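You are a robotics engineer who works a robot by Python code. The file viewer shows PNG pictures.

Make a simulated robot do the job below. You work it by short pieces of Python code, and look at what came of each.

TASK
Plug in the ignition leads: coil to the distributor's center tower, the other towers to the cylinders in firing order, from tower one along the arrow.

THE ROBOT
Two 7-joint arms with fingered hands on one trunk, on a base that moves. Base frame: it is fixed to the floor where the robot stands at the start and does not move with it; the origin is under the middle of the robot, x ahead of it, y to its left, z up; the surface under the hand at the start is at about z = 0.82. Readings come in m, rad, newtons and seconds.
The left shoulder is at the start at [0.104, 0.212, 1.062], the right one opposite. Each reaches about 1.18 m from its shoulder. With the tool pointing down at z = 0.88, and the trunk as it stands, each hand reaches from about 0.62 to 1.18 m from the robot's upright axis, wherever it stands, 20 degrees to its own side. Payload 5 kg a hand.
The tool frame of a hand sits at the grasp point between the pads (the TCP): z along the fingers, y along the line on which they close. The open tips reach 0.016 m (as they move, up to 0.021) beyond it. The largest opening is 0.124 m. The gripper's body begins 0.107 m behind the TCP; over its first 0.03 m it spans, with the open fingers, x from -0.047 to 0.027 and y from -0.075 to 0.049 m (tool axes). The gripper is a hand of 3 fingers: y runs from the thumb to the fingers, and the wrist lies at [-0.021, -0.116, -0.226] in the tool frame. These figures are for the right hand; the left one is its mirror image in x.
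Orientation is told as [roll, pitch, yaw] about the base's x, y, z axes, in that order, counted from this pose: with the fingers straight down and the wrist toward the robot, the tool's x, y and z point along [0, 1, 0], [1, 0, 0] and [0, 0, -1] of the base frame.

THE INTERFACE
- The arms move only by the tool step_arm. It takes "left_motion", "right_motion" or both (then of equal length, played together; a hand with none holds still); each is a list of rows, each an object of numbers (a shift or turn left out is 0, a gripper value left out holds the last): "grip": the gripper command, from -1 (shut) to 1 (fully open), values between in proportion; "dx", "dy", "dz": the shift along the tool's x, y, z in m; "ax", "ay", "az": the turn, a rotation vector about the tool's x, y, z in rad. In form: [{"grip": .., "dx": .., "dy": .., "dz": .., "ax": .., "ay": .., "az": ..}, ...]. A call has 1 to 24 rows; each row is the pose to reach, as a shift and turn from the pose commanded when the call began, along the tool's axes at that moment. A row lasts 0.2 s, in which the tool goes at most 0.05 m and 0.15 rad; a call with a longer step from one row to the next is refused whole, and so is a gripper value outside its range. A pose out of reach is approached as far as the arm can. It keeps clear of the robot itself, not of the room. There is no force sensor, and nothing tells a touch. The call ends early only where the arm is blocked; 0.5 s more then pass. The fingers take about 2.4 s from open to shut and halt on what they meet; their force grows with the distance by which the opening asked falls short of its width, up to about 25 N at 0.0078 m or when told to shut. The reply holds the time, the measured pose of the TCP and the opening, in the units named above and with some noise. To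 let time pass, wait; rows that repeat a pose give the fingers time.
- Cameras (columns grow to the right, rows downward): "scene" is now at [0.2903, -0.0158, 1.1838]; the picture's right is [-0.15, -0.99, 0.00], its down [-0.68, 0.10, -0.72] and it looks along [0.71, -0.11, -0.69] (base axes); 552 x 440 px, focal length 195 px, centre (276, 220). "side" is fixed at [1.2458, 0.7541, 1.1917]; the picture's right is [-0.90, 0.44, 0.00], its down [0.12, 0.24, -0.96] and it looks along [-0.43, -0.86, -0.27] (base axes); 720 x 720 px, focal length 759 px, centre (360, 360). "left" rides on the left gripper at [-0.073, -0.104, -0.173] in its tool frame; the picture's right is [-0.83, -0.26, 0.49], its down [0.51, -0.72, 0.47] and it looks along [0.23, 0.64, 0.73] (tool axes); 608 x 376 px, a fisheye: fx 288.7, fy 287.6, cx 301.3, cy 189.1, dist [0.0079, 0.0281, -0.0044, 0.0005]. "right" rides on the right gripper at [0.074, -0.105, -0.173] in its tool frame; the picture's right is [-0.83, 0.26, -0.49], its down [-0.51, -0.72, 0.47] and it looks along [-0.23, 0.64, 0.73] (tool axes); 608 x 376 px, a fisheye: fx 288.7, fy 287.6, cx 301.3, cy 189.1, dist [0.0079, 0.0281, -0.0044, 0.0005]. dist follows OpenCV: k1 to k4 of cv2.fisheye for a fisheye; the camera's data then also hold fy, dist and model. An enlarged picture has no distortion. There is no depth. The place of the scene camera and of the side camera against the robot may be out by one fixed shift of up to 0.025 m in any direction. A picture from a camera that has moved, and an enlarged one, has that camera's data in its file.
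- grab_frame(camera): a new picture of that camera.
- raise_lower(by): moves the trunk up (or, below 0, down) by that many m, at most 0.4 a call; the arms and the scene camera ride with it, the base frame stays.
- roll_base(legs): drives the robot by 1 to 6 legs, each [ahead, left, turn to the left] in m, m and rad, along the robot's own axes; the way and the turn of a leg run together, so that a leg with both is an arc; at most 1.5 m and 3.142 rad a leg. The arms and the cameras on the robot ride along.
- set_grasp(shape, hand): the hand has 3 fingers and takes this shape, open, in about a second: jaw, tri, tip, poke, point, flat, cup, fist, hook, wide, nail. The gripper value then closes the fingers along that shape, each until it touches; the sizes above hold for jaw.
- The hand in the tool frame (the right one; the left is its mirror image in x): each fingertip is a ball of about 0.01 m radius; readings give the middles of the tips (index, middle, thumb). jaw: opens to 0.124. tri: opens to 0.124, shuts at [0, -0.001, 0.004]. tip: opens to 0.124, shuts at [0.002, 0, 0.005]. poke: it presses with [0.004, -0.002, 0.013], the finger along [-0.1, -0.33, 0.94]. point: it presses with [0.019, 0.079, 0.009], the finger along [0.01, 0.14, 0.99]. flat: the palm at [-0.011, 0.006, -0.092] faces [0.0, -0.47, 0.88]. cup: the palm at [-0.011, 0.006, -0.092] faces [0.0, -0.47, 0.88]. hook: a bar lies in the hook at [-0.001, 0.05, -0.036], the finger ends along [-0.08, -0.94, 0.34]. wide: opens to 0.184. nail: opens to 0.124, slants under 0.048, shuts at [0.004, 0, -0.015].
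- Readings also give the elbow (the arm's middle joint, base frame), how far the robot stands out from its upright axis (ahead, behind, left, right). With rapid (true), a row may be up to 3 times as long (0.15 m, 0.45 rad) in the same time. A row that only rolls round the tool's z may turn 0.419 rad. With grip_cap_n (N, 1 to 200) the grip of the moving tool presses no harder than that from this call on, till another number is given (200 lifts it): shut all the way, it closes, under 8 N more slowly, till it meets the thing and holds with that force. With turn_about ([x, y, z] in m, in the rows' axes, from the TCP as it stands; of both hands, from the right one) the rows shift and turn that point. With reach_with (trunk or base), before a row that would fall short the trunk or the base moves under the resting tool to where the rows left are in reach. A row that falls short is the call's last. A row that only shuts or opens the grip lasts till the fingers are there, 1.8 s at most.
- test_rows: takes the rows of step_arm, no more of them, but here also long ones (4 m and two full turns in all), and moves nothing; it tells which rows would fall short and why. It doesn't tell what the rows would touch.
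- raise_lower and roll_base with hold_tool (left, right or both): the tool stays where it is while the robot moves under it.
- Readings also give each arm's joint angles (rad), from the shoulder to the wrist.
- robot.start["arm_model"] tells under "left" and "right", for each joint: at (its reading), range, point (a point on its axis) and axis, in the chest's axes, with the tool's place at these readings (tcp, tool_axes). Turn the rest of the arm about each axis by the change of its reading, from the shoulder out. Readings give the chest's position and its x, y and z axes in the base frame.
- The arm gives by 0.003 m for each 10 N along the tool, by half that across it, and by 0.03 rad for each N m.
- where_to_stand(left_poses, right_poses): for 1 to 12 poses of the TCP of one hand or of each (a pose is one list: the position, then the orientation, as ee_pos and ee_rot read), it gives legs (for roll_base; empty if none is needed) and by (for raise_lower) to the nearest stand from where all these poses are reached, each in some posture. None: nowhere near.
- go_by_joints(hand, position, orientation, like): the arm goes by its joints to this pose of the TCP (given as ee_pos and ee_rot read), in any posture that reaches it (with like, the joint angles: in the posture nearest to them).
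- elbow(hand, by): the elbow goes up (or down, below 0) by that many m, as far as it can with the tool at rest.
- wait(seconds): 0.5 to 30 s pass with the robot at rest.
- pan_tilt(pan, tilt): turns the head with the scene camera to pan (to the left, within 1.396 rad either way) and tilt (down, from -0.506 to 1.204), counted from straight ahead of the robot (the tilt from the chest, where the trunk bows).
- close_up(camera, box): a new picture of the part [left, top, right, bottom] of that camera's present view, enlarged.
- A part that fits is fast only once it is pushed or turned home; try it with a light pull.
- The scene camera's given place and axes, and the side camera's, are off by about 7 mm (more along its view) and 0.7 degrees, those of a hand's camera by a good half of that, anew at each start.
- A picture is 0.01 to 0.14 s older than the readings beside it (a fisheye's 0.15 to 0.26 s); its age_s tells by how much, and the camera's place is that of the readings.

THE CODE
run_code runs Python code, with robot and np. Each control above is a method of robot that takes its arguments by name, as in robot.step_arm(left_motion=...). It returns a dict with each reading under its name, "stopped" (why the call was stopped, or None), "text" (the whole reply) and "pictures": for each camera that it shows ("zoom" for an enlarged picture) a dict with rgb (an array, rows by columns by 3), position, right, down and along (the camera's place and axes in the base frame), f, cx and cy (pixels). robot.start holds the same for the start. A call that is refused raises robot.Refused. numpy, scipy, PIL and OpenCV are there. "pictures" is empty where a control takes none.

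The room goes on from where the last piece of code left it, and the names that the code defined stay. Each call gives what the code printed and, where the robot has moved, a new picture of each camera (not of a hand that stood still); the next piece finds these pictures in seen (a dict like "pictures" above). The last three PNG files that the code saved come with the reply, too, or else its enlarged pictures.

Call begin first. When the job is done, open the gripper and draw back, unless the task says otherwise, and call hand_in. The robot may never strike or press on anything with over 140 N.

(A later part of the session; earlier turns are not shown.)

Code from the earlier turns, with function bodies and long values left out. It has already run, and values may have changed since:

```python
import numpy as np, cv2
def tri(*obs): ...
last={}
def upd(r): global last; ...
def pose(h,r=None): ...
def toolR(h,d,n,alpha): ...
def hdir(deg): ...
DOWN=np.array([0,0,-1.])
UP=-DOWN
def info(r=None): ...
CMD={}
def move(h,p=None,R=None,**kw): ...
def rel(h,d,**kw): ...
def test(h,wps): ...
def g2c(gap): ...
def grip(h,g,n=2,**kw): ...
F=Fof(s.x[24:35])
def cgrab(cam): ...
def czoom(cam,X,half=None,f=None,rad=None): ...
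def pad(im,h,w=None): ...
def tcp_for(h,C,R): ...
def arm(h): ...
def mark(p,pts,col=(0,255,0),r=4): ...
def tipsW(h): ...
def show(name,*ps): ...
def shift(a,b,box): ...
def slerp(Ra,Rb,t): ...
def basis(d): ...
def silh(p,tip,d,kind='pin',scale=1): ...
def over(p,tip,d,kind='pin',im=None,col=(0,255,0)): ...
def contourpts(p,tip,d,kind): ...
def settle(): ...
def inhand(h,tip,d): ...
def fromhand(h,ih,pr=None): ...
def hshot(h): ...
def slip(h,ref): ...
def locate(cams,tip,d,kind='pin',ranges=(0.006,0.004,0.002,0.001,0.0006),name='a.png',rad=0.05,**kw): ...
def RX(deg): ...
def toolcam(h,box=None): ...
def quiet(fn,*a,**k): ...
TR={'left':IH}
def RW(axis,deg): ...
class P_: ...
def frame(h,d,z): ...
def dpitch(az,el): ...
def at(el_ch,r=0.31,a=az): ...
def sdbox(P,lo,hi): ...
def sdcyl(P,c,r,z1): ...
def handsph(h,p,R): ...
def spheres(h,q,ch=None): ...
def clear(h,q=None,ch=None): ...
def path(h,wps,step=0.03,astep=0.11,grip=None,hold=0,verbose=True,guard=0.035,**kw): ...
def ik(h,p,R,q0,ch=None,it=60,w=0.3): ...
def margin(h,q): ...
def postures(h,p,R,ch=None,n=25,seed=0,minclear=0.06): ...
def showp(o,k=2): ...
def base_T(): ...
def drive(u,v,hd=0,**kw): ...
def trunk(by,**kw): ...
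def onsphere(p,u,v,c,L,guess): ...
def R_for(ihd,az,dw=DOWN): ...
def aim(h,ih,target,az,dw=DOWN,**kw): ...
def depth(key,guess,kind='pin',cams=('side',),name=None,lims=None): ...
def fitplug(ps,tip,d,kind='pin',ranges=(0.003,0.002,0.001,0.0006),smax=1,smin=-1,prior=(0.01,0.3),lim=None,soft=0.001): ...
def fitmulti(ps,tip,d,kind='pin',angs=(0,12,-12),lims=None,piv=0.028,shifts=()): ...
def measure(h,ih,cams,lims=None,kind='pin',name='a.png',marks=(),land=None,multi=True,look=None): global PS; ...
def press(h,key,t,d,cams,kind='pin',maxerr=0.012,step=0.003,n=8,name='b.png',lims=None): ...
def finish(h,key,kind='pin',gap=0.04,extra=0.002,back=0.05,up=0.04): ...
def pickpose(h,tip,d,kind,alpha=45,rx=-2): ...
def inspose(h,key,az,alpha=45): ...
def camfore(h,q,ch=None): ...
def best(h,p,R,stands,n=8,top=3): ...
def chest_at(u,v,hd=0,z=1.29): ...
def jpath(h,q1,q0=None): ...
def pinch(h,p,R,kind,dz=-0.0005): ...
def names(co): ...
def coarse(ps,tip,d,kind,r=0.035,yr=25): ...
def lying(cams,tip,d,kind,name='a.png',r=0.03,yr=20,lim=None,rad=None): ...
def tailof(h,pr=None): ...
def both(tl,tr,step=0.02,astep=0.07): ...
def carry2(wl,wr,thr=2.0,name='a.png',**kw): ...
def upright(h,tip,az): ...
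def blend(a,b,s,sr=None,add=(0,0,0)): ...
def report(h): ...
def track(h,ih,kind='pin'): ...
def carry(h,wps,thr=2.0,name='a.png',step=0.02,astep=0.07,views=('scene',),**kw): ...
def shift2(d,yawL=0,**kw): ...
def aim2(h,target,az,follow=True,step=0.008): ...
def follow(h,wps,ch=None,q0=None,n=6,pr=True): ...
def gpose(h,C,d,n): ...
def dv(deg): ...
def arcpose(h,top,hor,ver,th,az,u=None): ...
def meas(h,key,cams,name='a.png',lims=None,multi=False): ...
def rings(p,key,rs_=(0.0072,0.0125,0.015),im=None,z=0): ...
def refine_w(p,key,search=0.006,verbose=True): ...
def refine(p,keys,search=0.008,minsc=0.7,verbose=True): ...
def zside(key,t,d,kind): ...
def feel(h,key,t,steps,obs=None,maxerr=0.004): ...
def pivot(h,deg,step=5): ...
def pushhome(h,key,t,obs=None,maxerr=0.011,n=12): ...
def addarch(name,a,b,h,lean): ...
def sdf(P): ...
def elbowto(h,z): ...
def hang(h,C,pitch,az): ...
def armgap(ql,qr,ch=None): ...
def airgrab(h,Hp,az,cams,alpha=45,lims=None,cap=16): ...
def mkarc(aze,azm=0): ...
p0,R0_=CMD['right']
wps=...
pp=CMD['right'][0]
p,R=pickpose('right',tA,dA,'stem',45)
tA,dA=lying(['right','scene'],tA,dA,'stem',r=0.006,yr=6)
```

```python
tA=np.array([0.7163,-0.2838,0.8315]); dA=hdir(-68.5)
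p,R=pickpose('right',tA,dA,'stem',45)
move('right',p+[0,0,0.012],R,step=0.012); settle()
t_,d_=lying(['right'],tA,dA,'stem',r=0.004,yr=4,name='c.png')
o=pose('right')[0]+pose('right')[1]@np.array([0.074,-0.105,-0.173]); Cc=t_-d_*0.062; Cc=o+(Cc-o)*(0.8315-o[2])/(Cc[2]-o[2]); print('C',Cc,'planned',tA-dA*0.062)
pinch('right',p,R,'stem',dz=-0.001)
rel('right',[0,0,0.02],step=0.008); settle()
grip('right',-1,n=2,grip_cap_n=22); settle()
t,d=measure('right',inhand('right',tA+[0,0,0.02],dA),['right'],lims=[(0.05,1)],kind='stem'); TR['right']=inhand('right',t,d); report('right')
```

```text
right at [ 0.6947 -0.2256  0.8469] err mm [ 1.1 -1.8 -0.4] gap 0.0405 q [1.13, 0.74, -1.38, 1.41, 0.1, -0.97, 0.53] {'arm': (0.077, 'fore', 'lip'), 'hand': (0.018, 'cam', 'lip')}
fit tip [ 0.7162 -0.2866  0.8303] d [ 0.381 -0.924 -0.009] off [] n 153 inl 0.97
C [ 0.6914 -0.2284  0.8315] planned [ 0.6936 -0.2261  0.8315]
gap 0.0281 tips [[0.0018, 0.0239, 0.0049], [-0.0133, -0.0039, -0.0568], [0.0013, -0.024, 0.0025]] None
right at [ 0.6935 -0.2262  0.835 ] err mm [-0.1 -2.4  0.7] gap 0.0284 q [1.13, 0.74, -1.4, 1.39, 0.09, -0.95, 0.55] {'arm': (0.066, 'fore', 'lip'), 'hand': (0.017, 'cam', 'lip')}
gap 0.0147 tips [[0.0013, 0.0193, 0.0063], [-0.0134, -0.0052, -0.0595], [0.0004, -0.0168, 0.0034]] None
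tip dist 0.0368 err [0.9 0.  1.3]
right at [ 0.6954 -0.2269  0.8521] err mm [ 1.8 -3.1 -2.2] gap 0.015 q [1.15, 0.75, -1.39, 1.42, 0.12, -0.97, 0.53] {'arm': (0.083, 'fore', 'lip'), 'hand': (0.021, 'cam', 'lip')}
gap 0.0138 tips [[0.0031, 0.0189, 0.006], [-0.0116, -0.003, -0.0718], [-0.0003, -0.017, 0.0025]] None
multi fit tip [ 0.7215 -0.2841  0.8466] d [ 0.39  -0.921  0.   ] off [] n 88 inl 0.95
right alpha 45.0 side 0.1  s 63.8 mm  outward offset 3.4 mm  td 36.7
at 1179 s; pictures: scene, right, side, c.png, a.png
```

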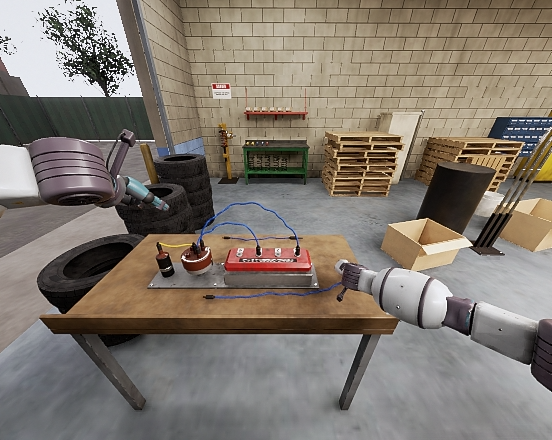

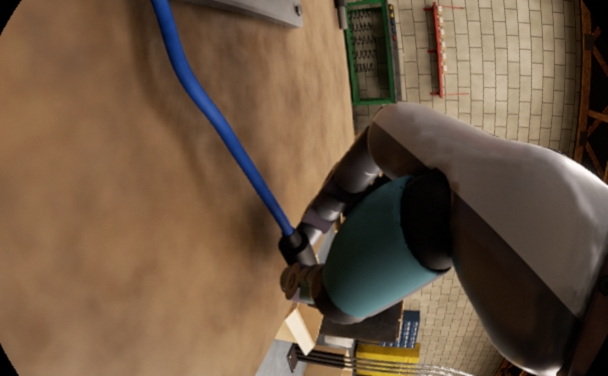

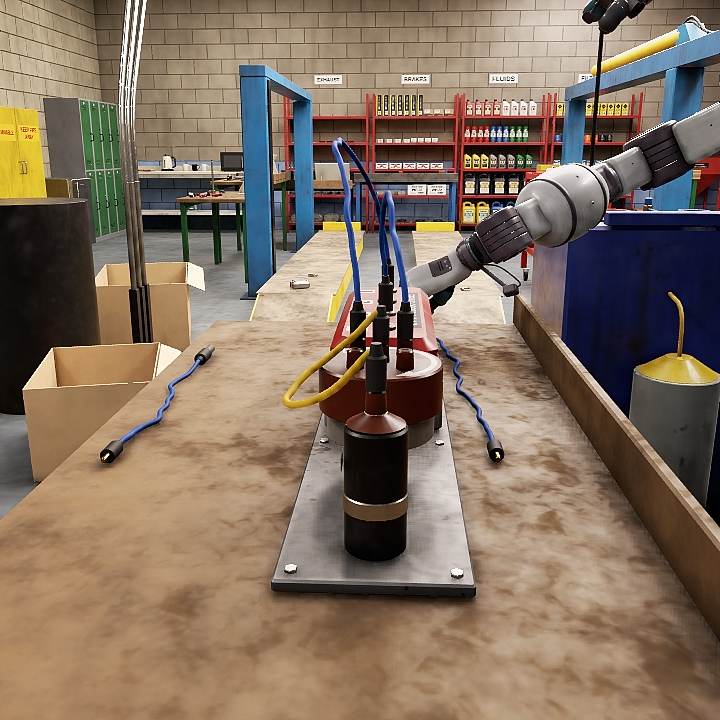

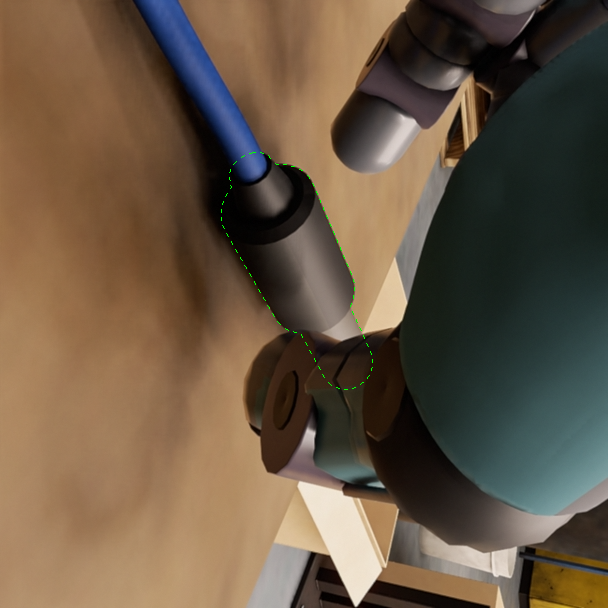

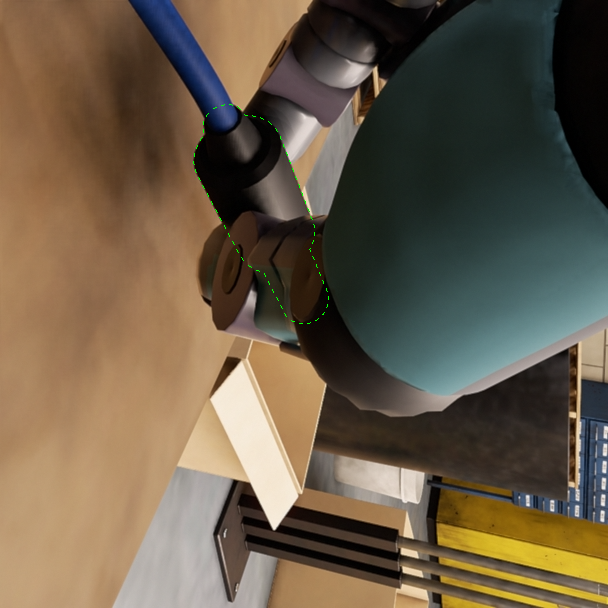

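```python
H=[((0.685,-0.21,0.95),10,-68),((0.67,-0.16,1.08),24,-66),((0.66,-0.09,1.21),38,-58),((0.655,-0.02,1.33),50,-45),((0.65,0.05,1.44),60,-30),((0.65,0.11,1.53),65,-15),((0.65,0.15,1.62),65,0)]
wps=[hang('right',*x) for x in H]
follow('right',wps)
Rl=toolR('left',DOWN,hdir(-60),45)
follow('left',[(np.array([0.55,0.62,1.28]),Rl)])
print(test('right',wps)[:300])
```

```text
[ 0.68 -0.21  0.96] [ 1.24  0.77 -1.4   1.61  0.08 -1.24  0.44] e 0.0000 elb [ 0.2  -0.39  1.19] [0.152, 0.07]
   [ 0.67 -0.15  1.09] [ 1.36  0.74 -1.44  1.77 -0.02 -1.5   0.28] e 0.0000 elb [ 0.23 -0.38  1.23] [0.224, 0.127]
   [ 0.65 -0.08  1.21] [ 1.5   0.69 -1.49  1.9  -0.11 -1.58  0.09] e 0.0000 elb [ 0.25 -0.36  1.28] [0.294, 0.142]
   [ 0.65 -0.02  1.33] [ 1.63  0.68 -1.52  2.   -0.15 -1.46 -0.07] e 0.0000 elb [ 0.26 -0.36  1.33] [0.359, 0.199]
   [0.64 0.05 1.44] [ 1.75  0.69 -1.5   2.04 -0.16 -1.22 -0.15] e 0.0000 elb [ 0.26 -0.36  1.37] [0.42, 0.273]
   [0.64 0.11 1.53] [ 1.85  0.69 -1.46  2.   -0.11 -0.91 -0.16] e 0.0000 elb [ 0.26 -0.36  1.41] [0.457, 0.346]
   [0.64 0.15 1.62] [ 1.97  0.7  -1.43  1.89  0.07 -0.55 -0.17] e 0.0000 elb [ 0.25 -0.36  1.46] [0.505, 0.408]
   [0.55 0.62 1.28] [ 2.44  1.47 -2.2   1.8  -1.59  0.65 -2.  ] e 0.0000 elb [-0.07  0.81  1.4 ] [0.479, 0.303]
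every row is in reach
right fingertips at the last pose, as now bent (base frame): [[0.647, -0.176, 1.617], [0.569, -0.156, 1.605], [0.627, -0.205, 1.619]]
at 1179 s; pictures: scene, side
```

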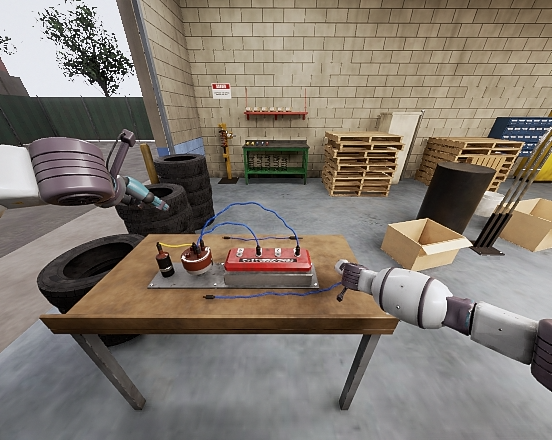

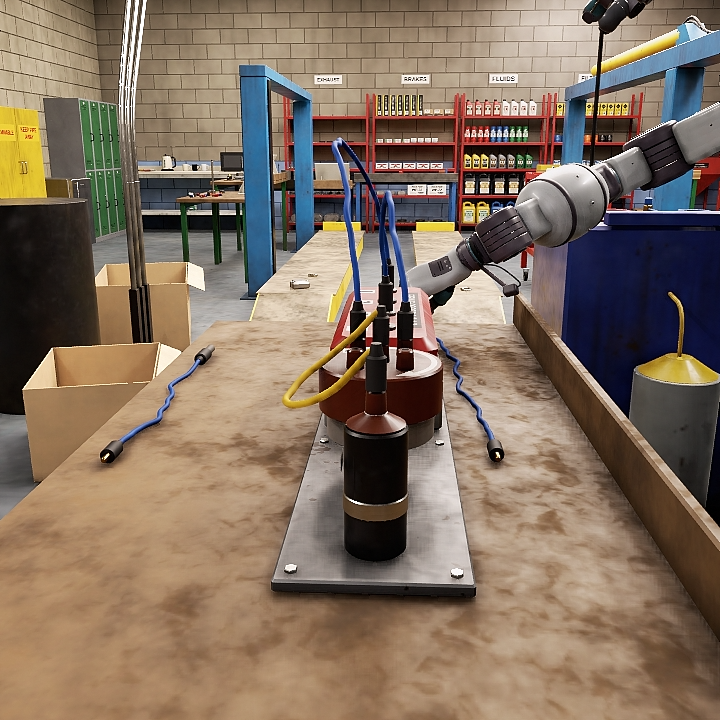

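```python
move('left',np.array([0.55,0.62,1.28]),Rl)
carry('right',wps[:4],views=('side',))
```

```text
left at [0.55   0.619  1.2823] err mm [-0.  -1.   2.3] gap 0.0435 q [2.36, 1.48, -2.11, 1.81, -1.61, 0.66, -1.99] {'arm': (0.479, 'fore', 'lip'), 'hand': (0.304, 'hand', 'p_coil')}
[ 0.681 -0.205  0.957] tail [-1.   0.2] alpha 45 td 35.9 [0.15, 0.069] q [1.2, 0.8, -1.4, 1.6, 0.1, -1.2, 0.4]
[ 0.665 -0.154  1.085] tail [-1.3  0.3] alpha 45 td 35.5 [0.225, 0.128] q [1.4, 0.7, -1.4, 1.8, -0.0, -1.5, 0.3]
[ 0.654 -0.084  1.213] tail [-1.1 -0.1] alpha 44 td 34.6 [0.293, 0.141] q [1.5, 0.7, -1.5, 1.9, -0.1, -1.6, 0.1]
[ 0.647 -0.015  1.332] tail [-1.2  0.4] alpha 44 td 34.6 [0.357, 0.197] q [1.6, 0.7, -1.5, 2.0, -0.2, -1.5, -0.1]
at 1192 s; pictures: scene, right, left, side, a.png
```

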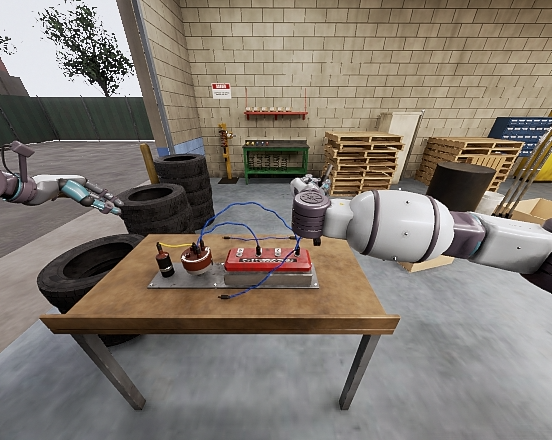

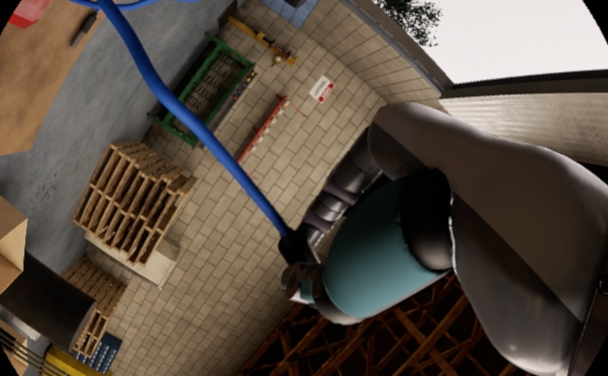

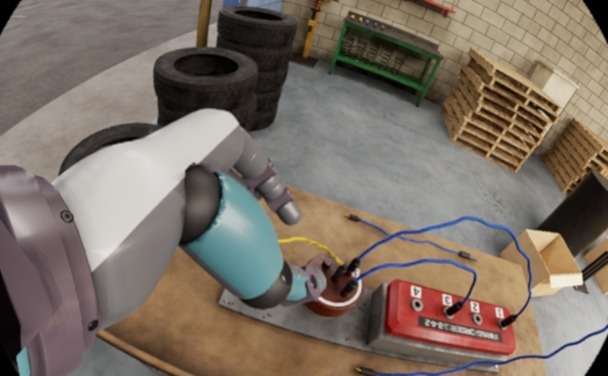

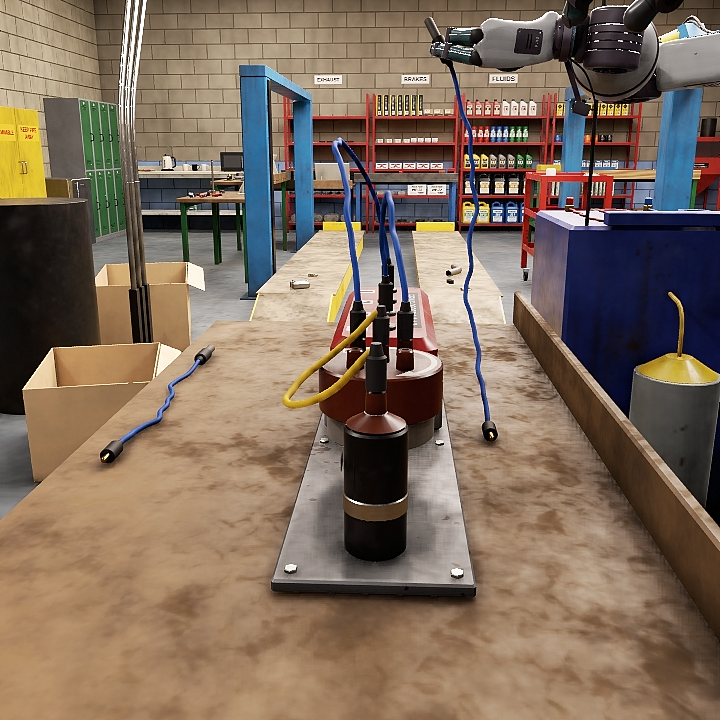

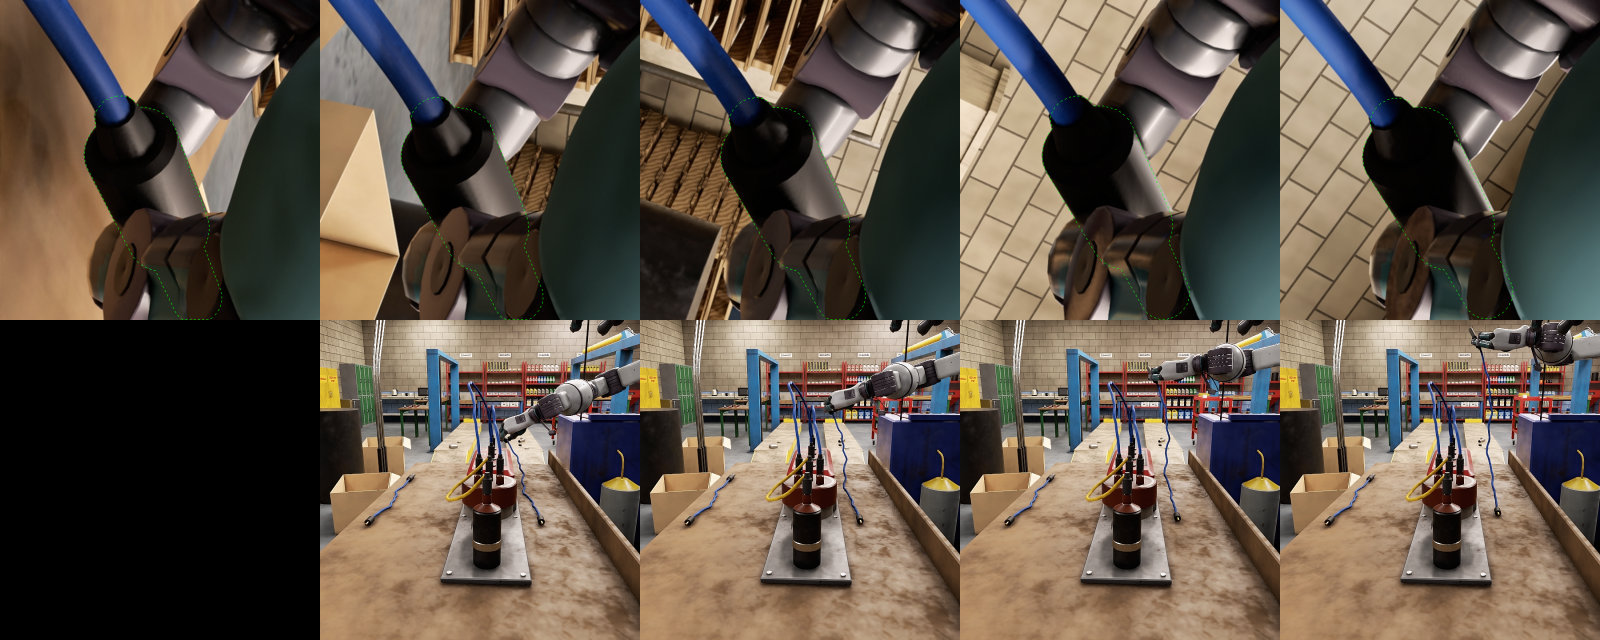

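```python
t,d=measure('right',TR['right'],['side','right'],lims=[None,(0.066,1)],kind='stem',multi=False,name='b.png'); TR['right']=inhand('right',t,d); report('right')
wps=[hang('right',*x) for x in H]
carry('right',wps[4:],views=('side',),step=0.015,astep=0.05)
```

```text
multi fit tip [ 0.6767 -0.0457  1.3797] d [ 0.407 -0.422  0.81 ] off [1.2 0.8] n 261 inl 0.84
right alpha 40.9 side -0.5  s 62.3 mm  outward offset 2.4 mm  td 34.6
[0.645 0.053 1.442] tail [-0.6  0.2] alpha 41 td 34.6 [0.431, 0.273] q [1.8, 0.7, -1.5, 2.0, -0.1, -1.2, -0.2]
[0.644 0.112 1.531] tail [-0.7  0.3] alpha 41 td 34.6 [0.467, 0.347] q [1.8, 0.7, -1.4, 2.0, 0.0, -0.9, -0.2]
[0.644 0.15  1.621] tail [-0.9  0.4] alpha 41 td 34.6 [0.517, 0.421] q [2.0, 0.7, -1.4, 1.9, 0.2, -0.6, -0.3]
at 1204 s; pictures: scene, right, side, b.png, a.png
```

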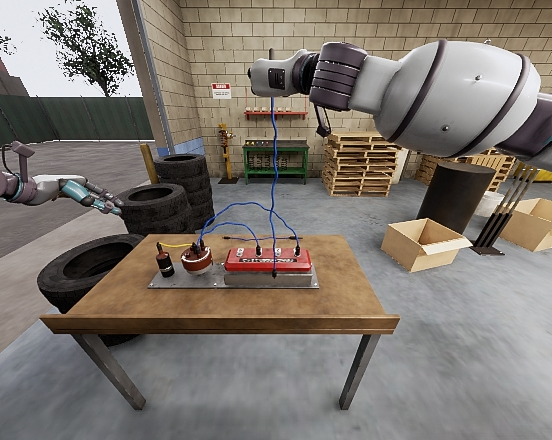

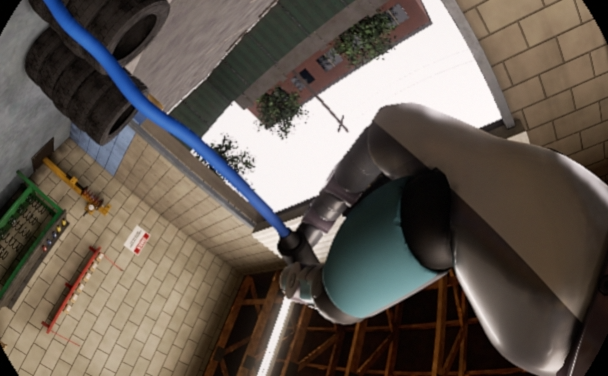

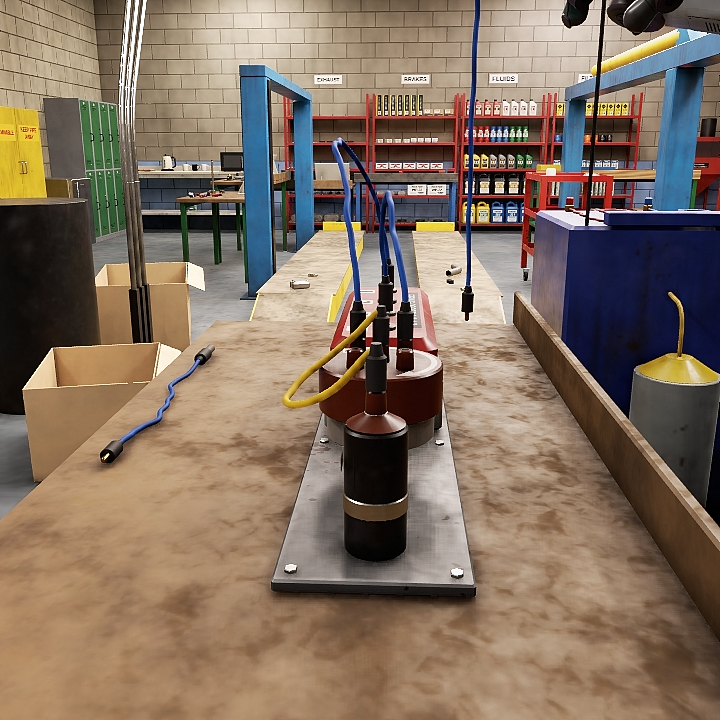

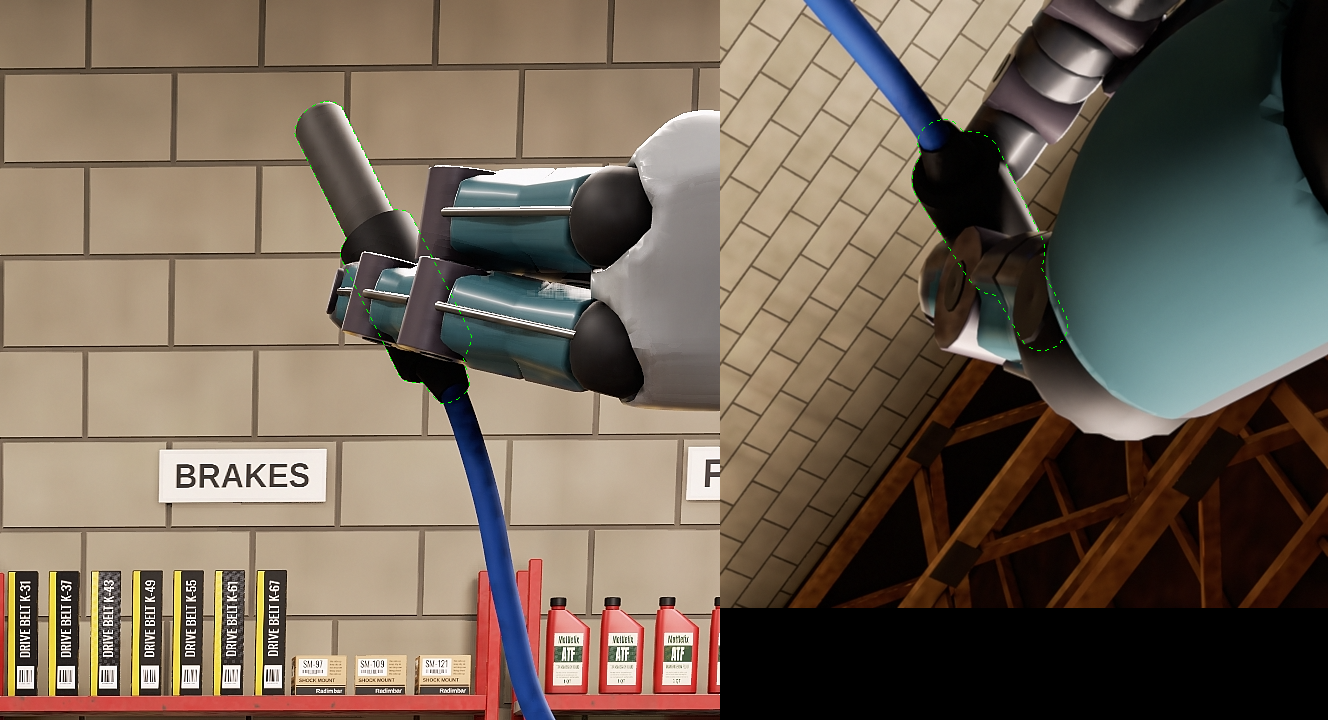

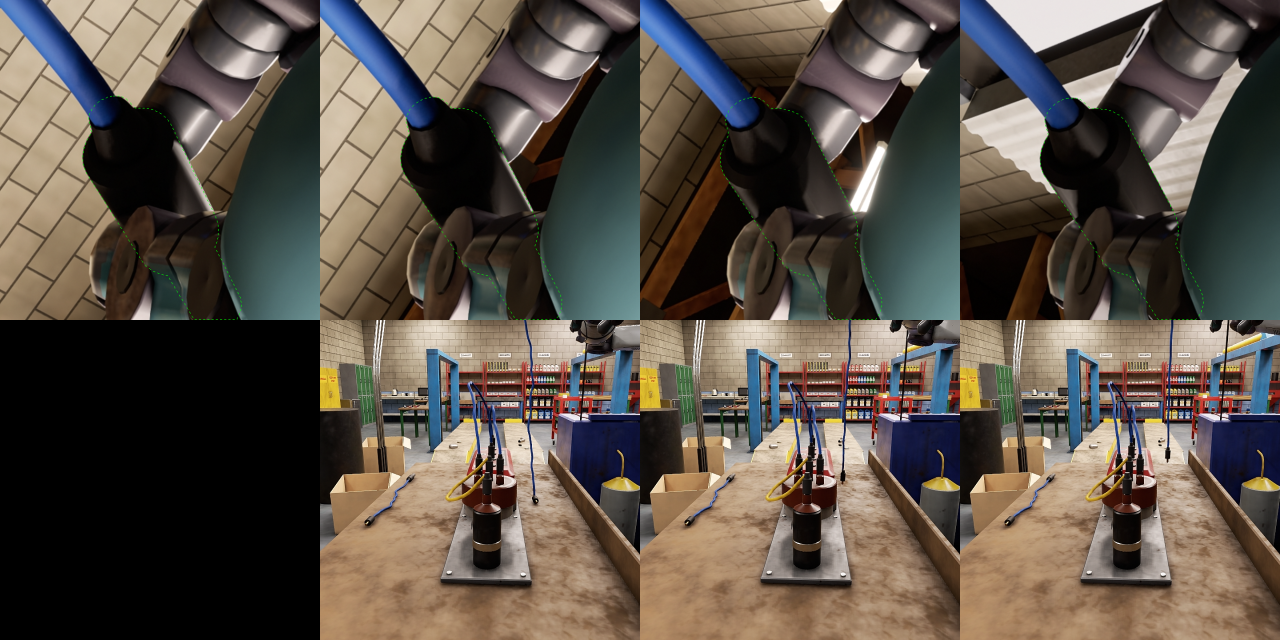

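```python
carry('right',[hang('right',(0.65,0.15,1.745),65,0)],views=('side',),step=0.015)
drive(-0.12,0.60)
info()
for az in (-90,-98):
    Rg=toolR('left',DOWN,hdir(az),55); print(az)
    follow('left',[(np.array([0.70,0.85,1.25]),Rg),(np.array([0.757,0.66,1.10]),Rg),(np.array([0.757,0.575,1.085]),Rg),(F['t4']+[0,0,0.02],Rg)])
follow('right',[hang('right',(0.80,0.575,1.745),65,0),hang('right',(0.80,0.535,1.66),65,0)])
```

```text
[0.645 0.15  1.746] tail [-0.1 -0. ] alpha 41 td 34.6 [0.601, 0.515] q [2.2, 0.6, -1.5, 1.7, 0.5, -0.5, -0.4]
base (array([-0.1186,  0.5973]), 0.015000000000000013) None
left p [0.5809 1.0923 1.2818] z [ 0.355 -0.61  -0.709] x [-0.352  0.615 -0.705] gap 0.0435 tip elbow [-0.038  1.282  1.399] 
   q [2.356, 1.473, -2.117, 1.805, -1.606, 0.658, -1.99] tips [[-0.0012, 0.0313, 0.0051], [0.0128, -0.0039, -0.0566], [-0.0002, -0.0319, 0.0026]]
right p [0.6779 0.6224 1.7445] z [0.963 0.001 0.271] x [ 0.271  0.018 -0.963] gap 0.0147 tip elbow [0.263 0.136 1.559] 
   q [2.218, 0.637, -1.491, 1.707, 0.515, -0.485, -0.353] tips [[0.0023, 0.0175, 0.0043], [-0.0116, -0.003, -0.0718], [0.0005, -0.017, 0.0032]]
base [-0.1186  0.5973] 0.015 chest [-0.1228  0.5975  1.3718] trunk [-0.552, 0.012] stopped None t 1211.8
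-90
   [0.7  0.85 1.25] [ 2.11  0.94 -2.01  1.52 -1.15  0.61 -2.53] e 0.0000 elb [0.18 1.18 1.47] [0.465, 0.313]
   [0.76 0.66 1.1 ] [ 1.97  0.55 -2.19  1.39 -1.38  0.29 -2.14] e 0.0000 elb [0.31 1.04 1.45] [0.277, 0.117]
   [0.76 0.57 1.08] [ 2.02  0.37 -2.32  1.36 -1.55  0.19 -1.8 ] e 0.0000 elb [0.34 0.96 1.47] [0.237, 0.112]
   [0.76 0.53 1.  ] [ 1.87  0.3  -2.28  1.27 -1.92  0.18 -1.47] e 0.0000 elb [0.36 0.93 1.41] [0.156, 0.051]
-98
   [0.7  0.85 1.25] [ 2.06  0.92 -1.94  1.43 -0.97  0.69 -2.82] e 0.0000 elb [0.19 1.17 1.45] [0.464, 0.309]
   [0.76 0.66 1.1 ] [ 1.88  0.57 -2.04  1.31 -1.06  0.39 -2.63] e 0.0000 elb [0.31 1.05 1.41] [0.275, 0.118]
   [0.76 0.57 1.08] [ 1.91  0.42 -2.14  1.29 -1.11  0.3  -2.46] e 0.0000 elb [0.34 0.98 1.43] [0.23, 0.11]
   [0.76 0.53 1.  ] [ 1.81  0.32 -2.18  1.19 -1.13  0.2  -2.43] e 0.0000 elb [0.36 0.94 1.38] [0.148, 0.051]
   [0.79 0.58 1.75] [ 2.23  0.57 -1.62  1.38  0.62 -0.2  -0.44] e 0.0000 elb [0.27 0.16 1.57] [0.486, 0.452]
   [0.79 0.54 1.66] [ 2.03  0.69 -1.48  1.51  0.45 -0.22 -0.44] e 0.0000 elb [0.28 0.12 1.49] [0.416, 0.364]
at 1212 s; pictures: scene, right, left, side, a.png
```

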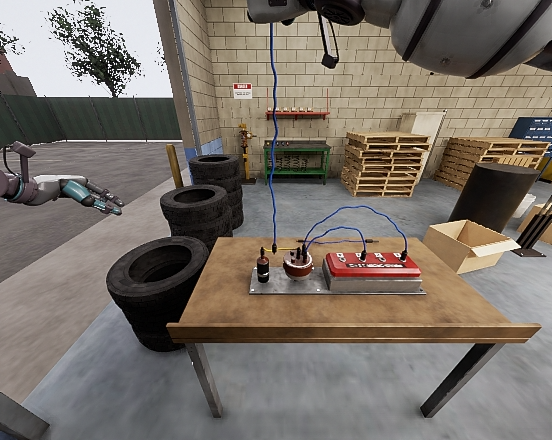

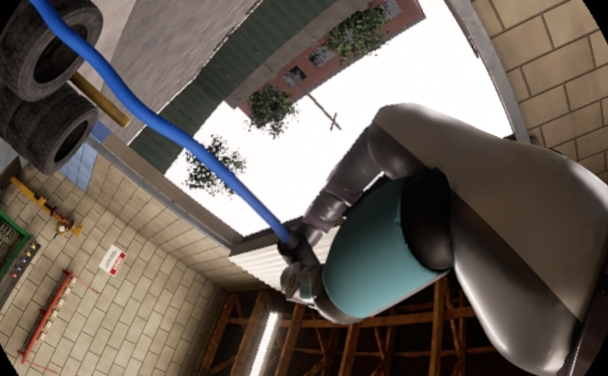

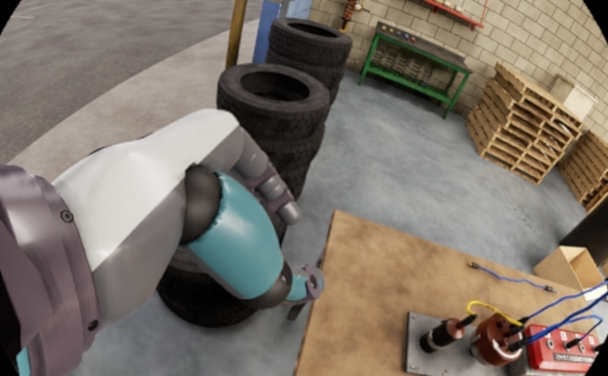

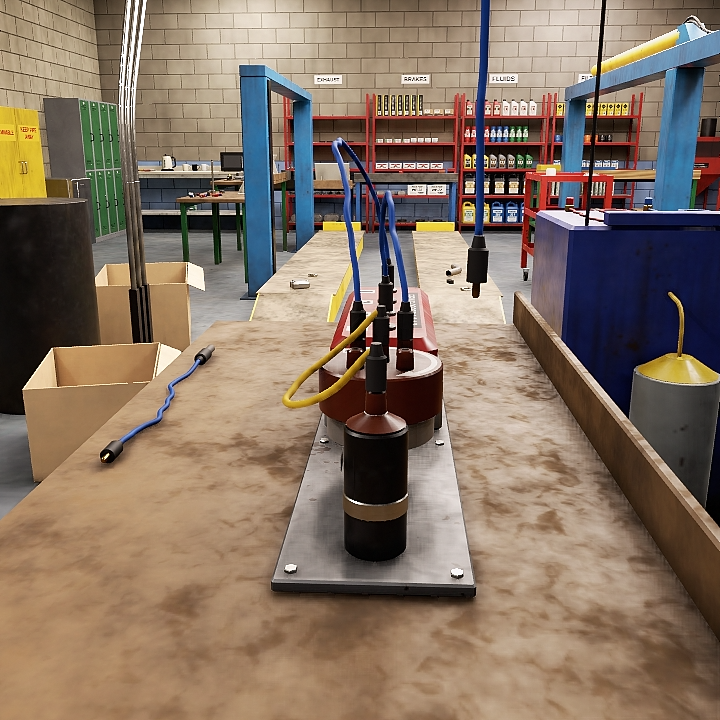

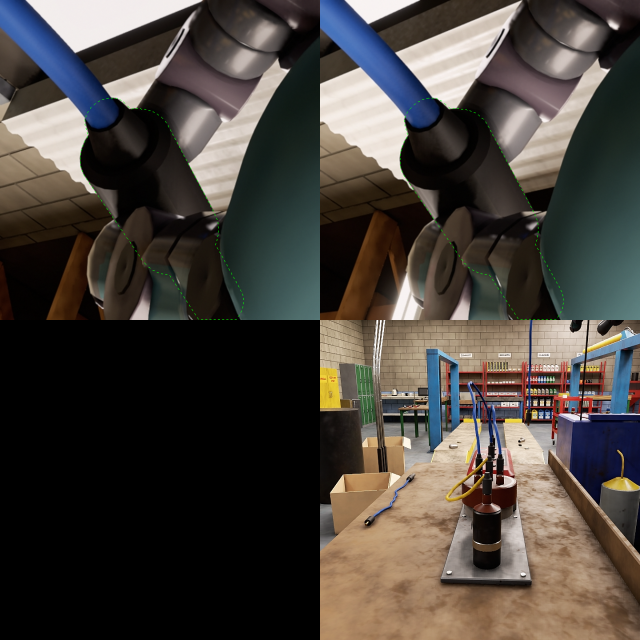

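```python
rel('right',[0.115,-0.035,0.005],step=0.008)
AZ=-95; Rg=toolR('left',DOWN,hdir(AZ),55)
grip('left',g2c(0.046),grip_cap_n=12)
path('left',[(np.array([0.70,0.85,1.25]),Rg),(np.array([0.762,0.675,1.095]),Rg)],step=0.03); upd(robot.wait(seconds=8))
g=np.array([0.757,0.585,1.07])
zs=[czoom(c,g,rad=0.07) for c in ('side','left','scene')]; show('a.png',*zs); info()
```

```text
right at [0.7937 0.5862 1.7501] err mm [ 0.9 -1.2  0.6] gap 0.0146 q [2.23, 0.55, -1.62, 1.38, 0.63, -0.21, -0.46] {'arm': (0.489, 'fore', 'arch1'), 'hand': (0.458, 'cam', 'arch1')}
gap 0.0455 tips [[-0.0013, 0.0315, 0.0051], [0.0128, -0.0039, -0.0566], [-0.0007, -0.0338, 0.0034]] None
left at [0.7638 0.6754 1.0941] err mm [ 1.8  0.4 -0.9] gap 0.0454 q [1.87, 0.59, -2.03, 1.31, -1.15, 0.38, -2.52] {'arm': (0.276, 'fore', 'p_coil'), 'hand': (0.118, 'hand', 'p_coil')}
left p [0.763  0.6746 1.0932] z [-0.05  -0.573 -0.818] x [ 0.068  0.815 -0.575] gap 0.0454 tip elbow [0.304 1.055 1.408] 
   q [1.868, 0.592, -2.037, 1.309, -1.157, 0.377, -2.522] tips [[-0.0013, 0.0315, 0.0051], [0.0128, -0.0039, -0.0566], [-0.0007, -0.0338, 0.0034]]
right p [0.7926 0.5857 1.7511] z [0.962 0.001 0.274] x [ 0.274  0.018 -0.962] gap 0.0141 tip elbow [0.277 0.17  1.568] 
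   q [2.227, 0.555, -1.614, 1.375, 0.627, -0.213, -0.457] tips [[0.0023, 0.0175, 0.0043], [-0.0116, -0.003, -0.0718], [0.0005, -0.017, 0.0032]]
base [-0.1185  0.5971] 0.015 chest [-0.1242  0.595   1.3727] trunk [-0.552, 0.012] stopped None t 1232.1
at 1232 s; pictures: scene, right, left, side, a.png
```

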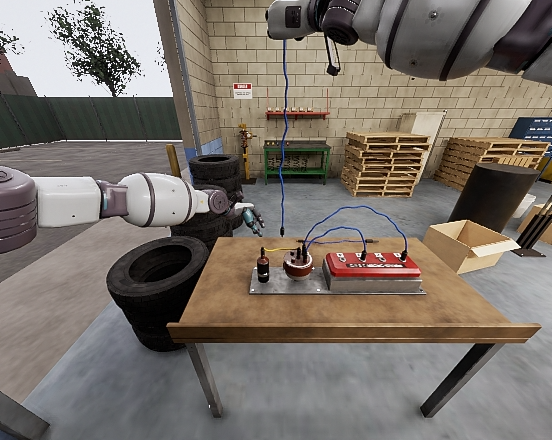

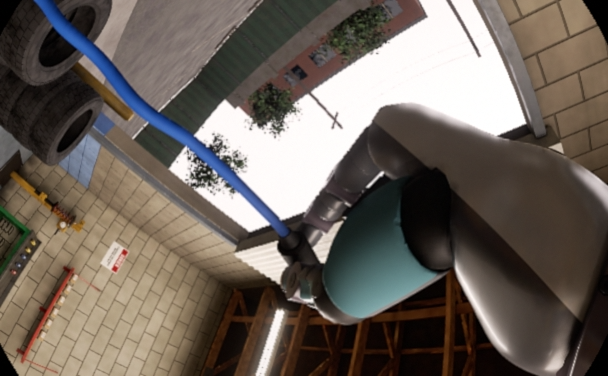

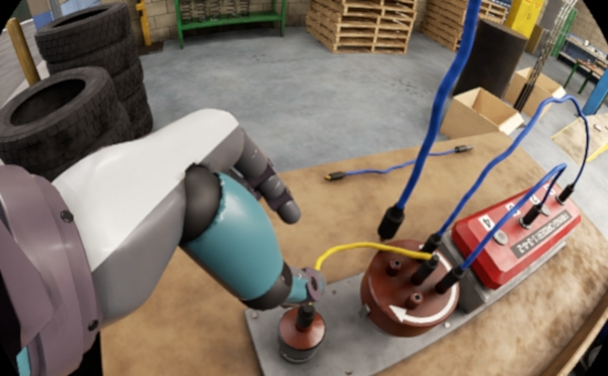

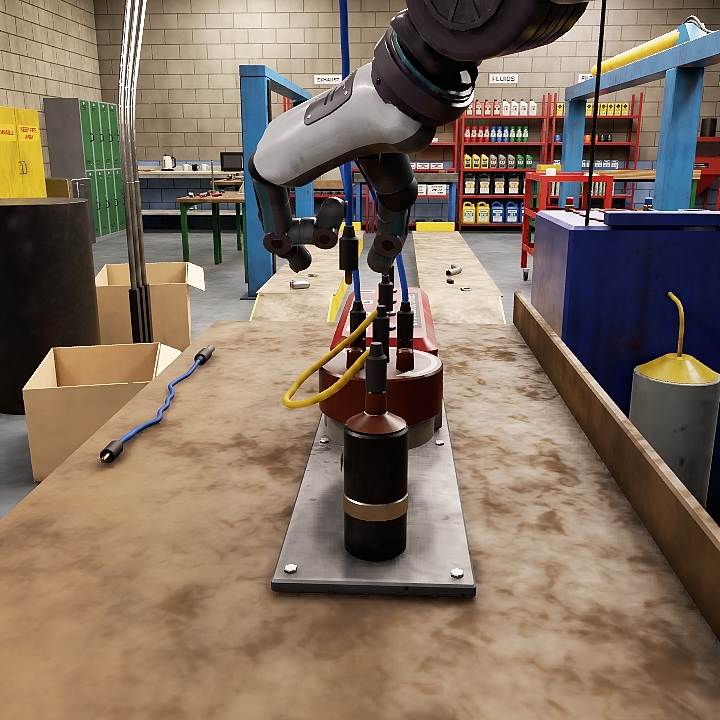

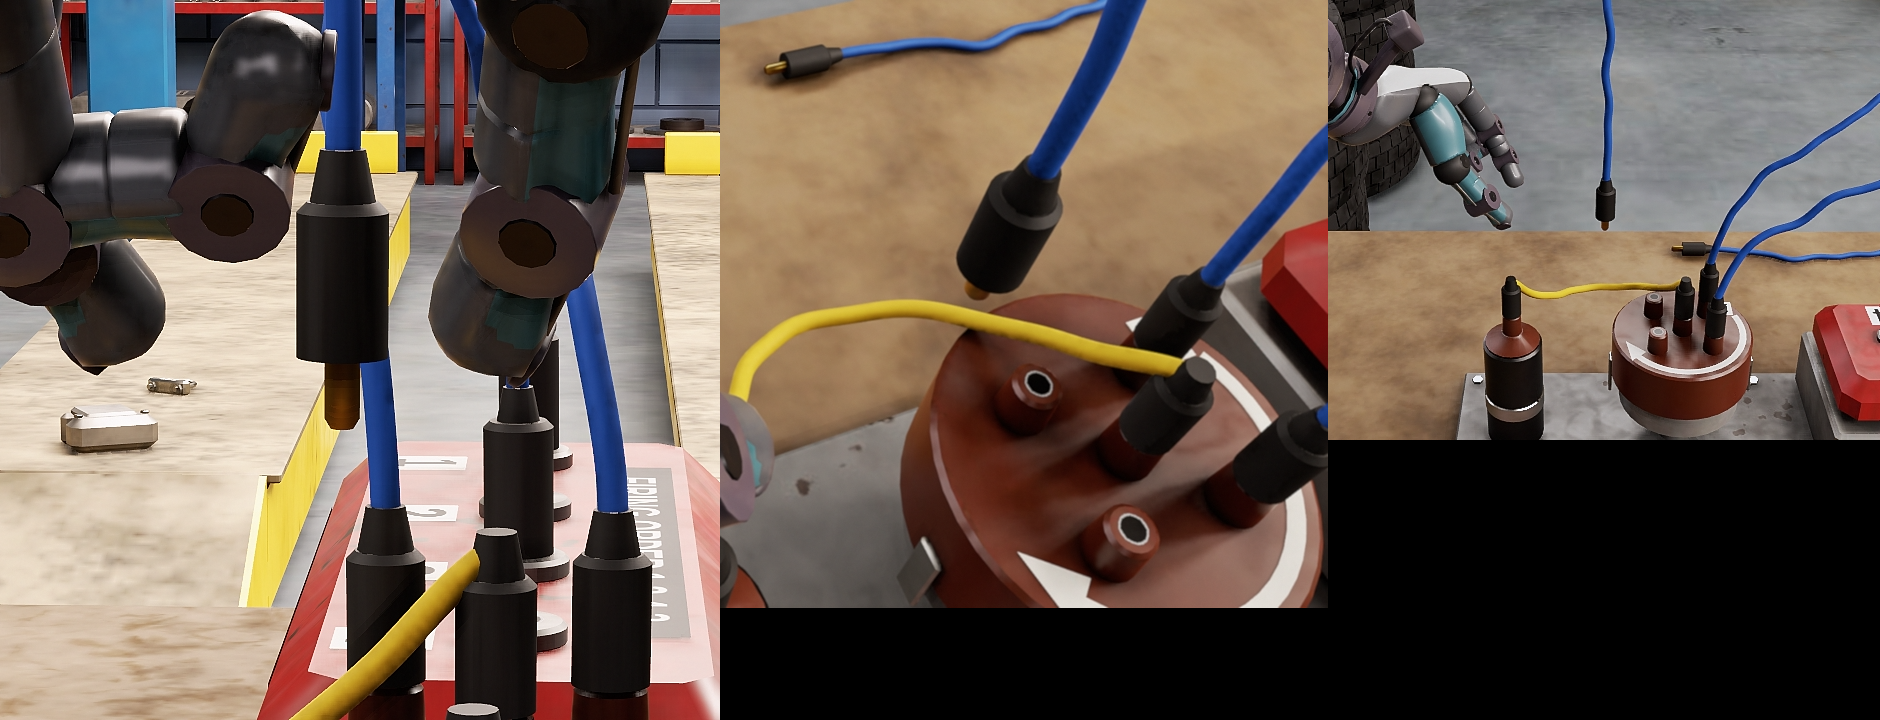

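```python
X,res=tri((zs[0],342,428),(zs[1],975-720,294),(zs[2],1604-1328,229)); print(X,res)
ok=airgrab('left',(X,DOWN),AZ,['side','left','scene'],alpha=55,lims=[(0,0.03),(0.02,1),None]); print(ok)
```

```text
[0.7604 0.5831 1.0571] [0.0007 0.0009 0.0008]
fit tip [0.7607 0.5827 1.0564] d [ 0.008  0.002 -1.   ] off [-0.9  0.2] n 425 inl 0.74
fit tip [0.7607 0.5827 1.0564] d [ 0.008  0.003 -1.   ] off [-0.8  0.1] n 422 inl 0.73
fit tip [0.7606 0.5835 1.0564] d [ 0.008  0.009 -1.   ] off [1.3 0.5] n 415 inl 0.76
gap 0.0285 tips [[-0.002, 0.0231, 0.005], [0.0128, -0.0039, -0.0566], [0.0001, -0.0246, 0.0029]] None
refine scene ['t3', 't4'] shift mm 0.8
multi fit tip [0.7607 0.5853 1.0561] d [ 0.005  0.012 -1.   ] off [ 0.  -0.4] n 298 inl 0.64
left alpha 54.8 side -0.1  s 29.1 mm  outward offset -0.7 mm  td 50.1
centre error mm [-0.9  2.9  0.4]
gap 0.0126 tips [[-0.0027, 0.0129, 0.0056], [0.012, -0.0041, -0.0688], [0.0004, -0.0196, 0.0029]] None
refine scene ['t3', 't4'] shift mm 0.7
multi fit tip [0.7612 0.5852 1.0562] d [ 0.037  0.005 -0.999] off [0.7 0. ] n 280 inl 0.61
left alpha 55.0 side 1.7  s 29.6 mm  outward offset -0.5 mm  td 31.7
True
at 1243 s; pictures: scene, right, left, side, b.png, a.png
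```

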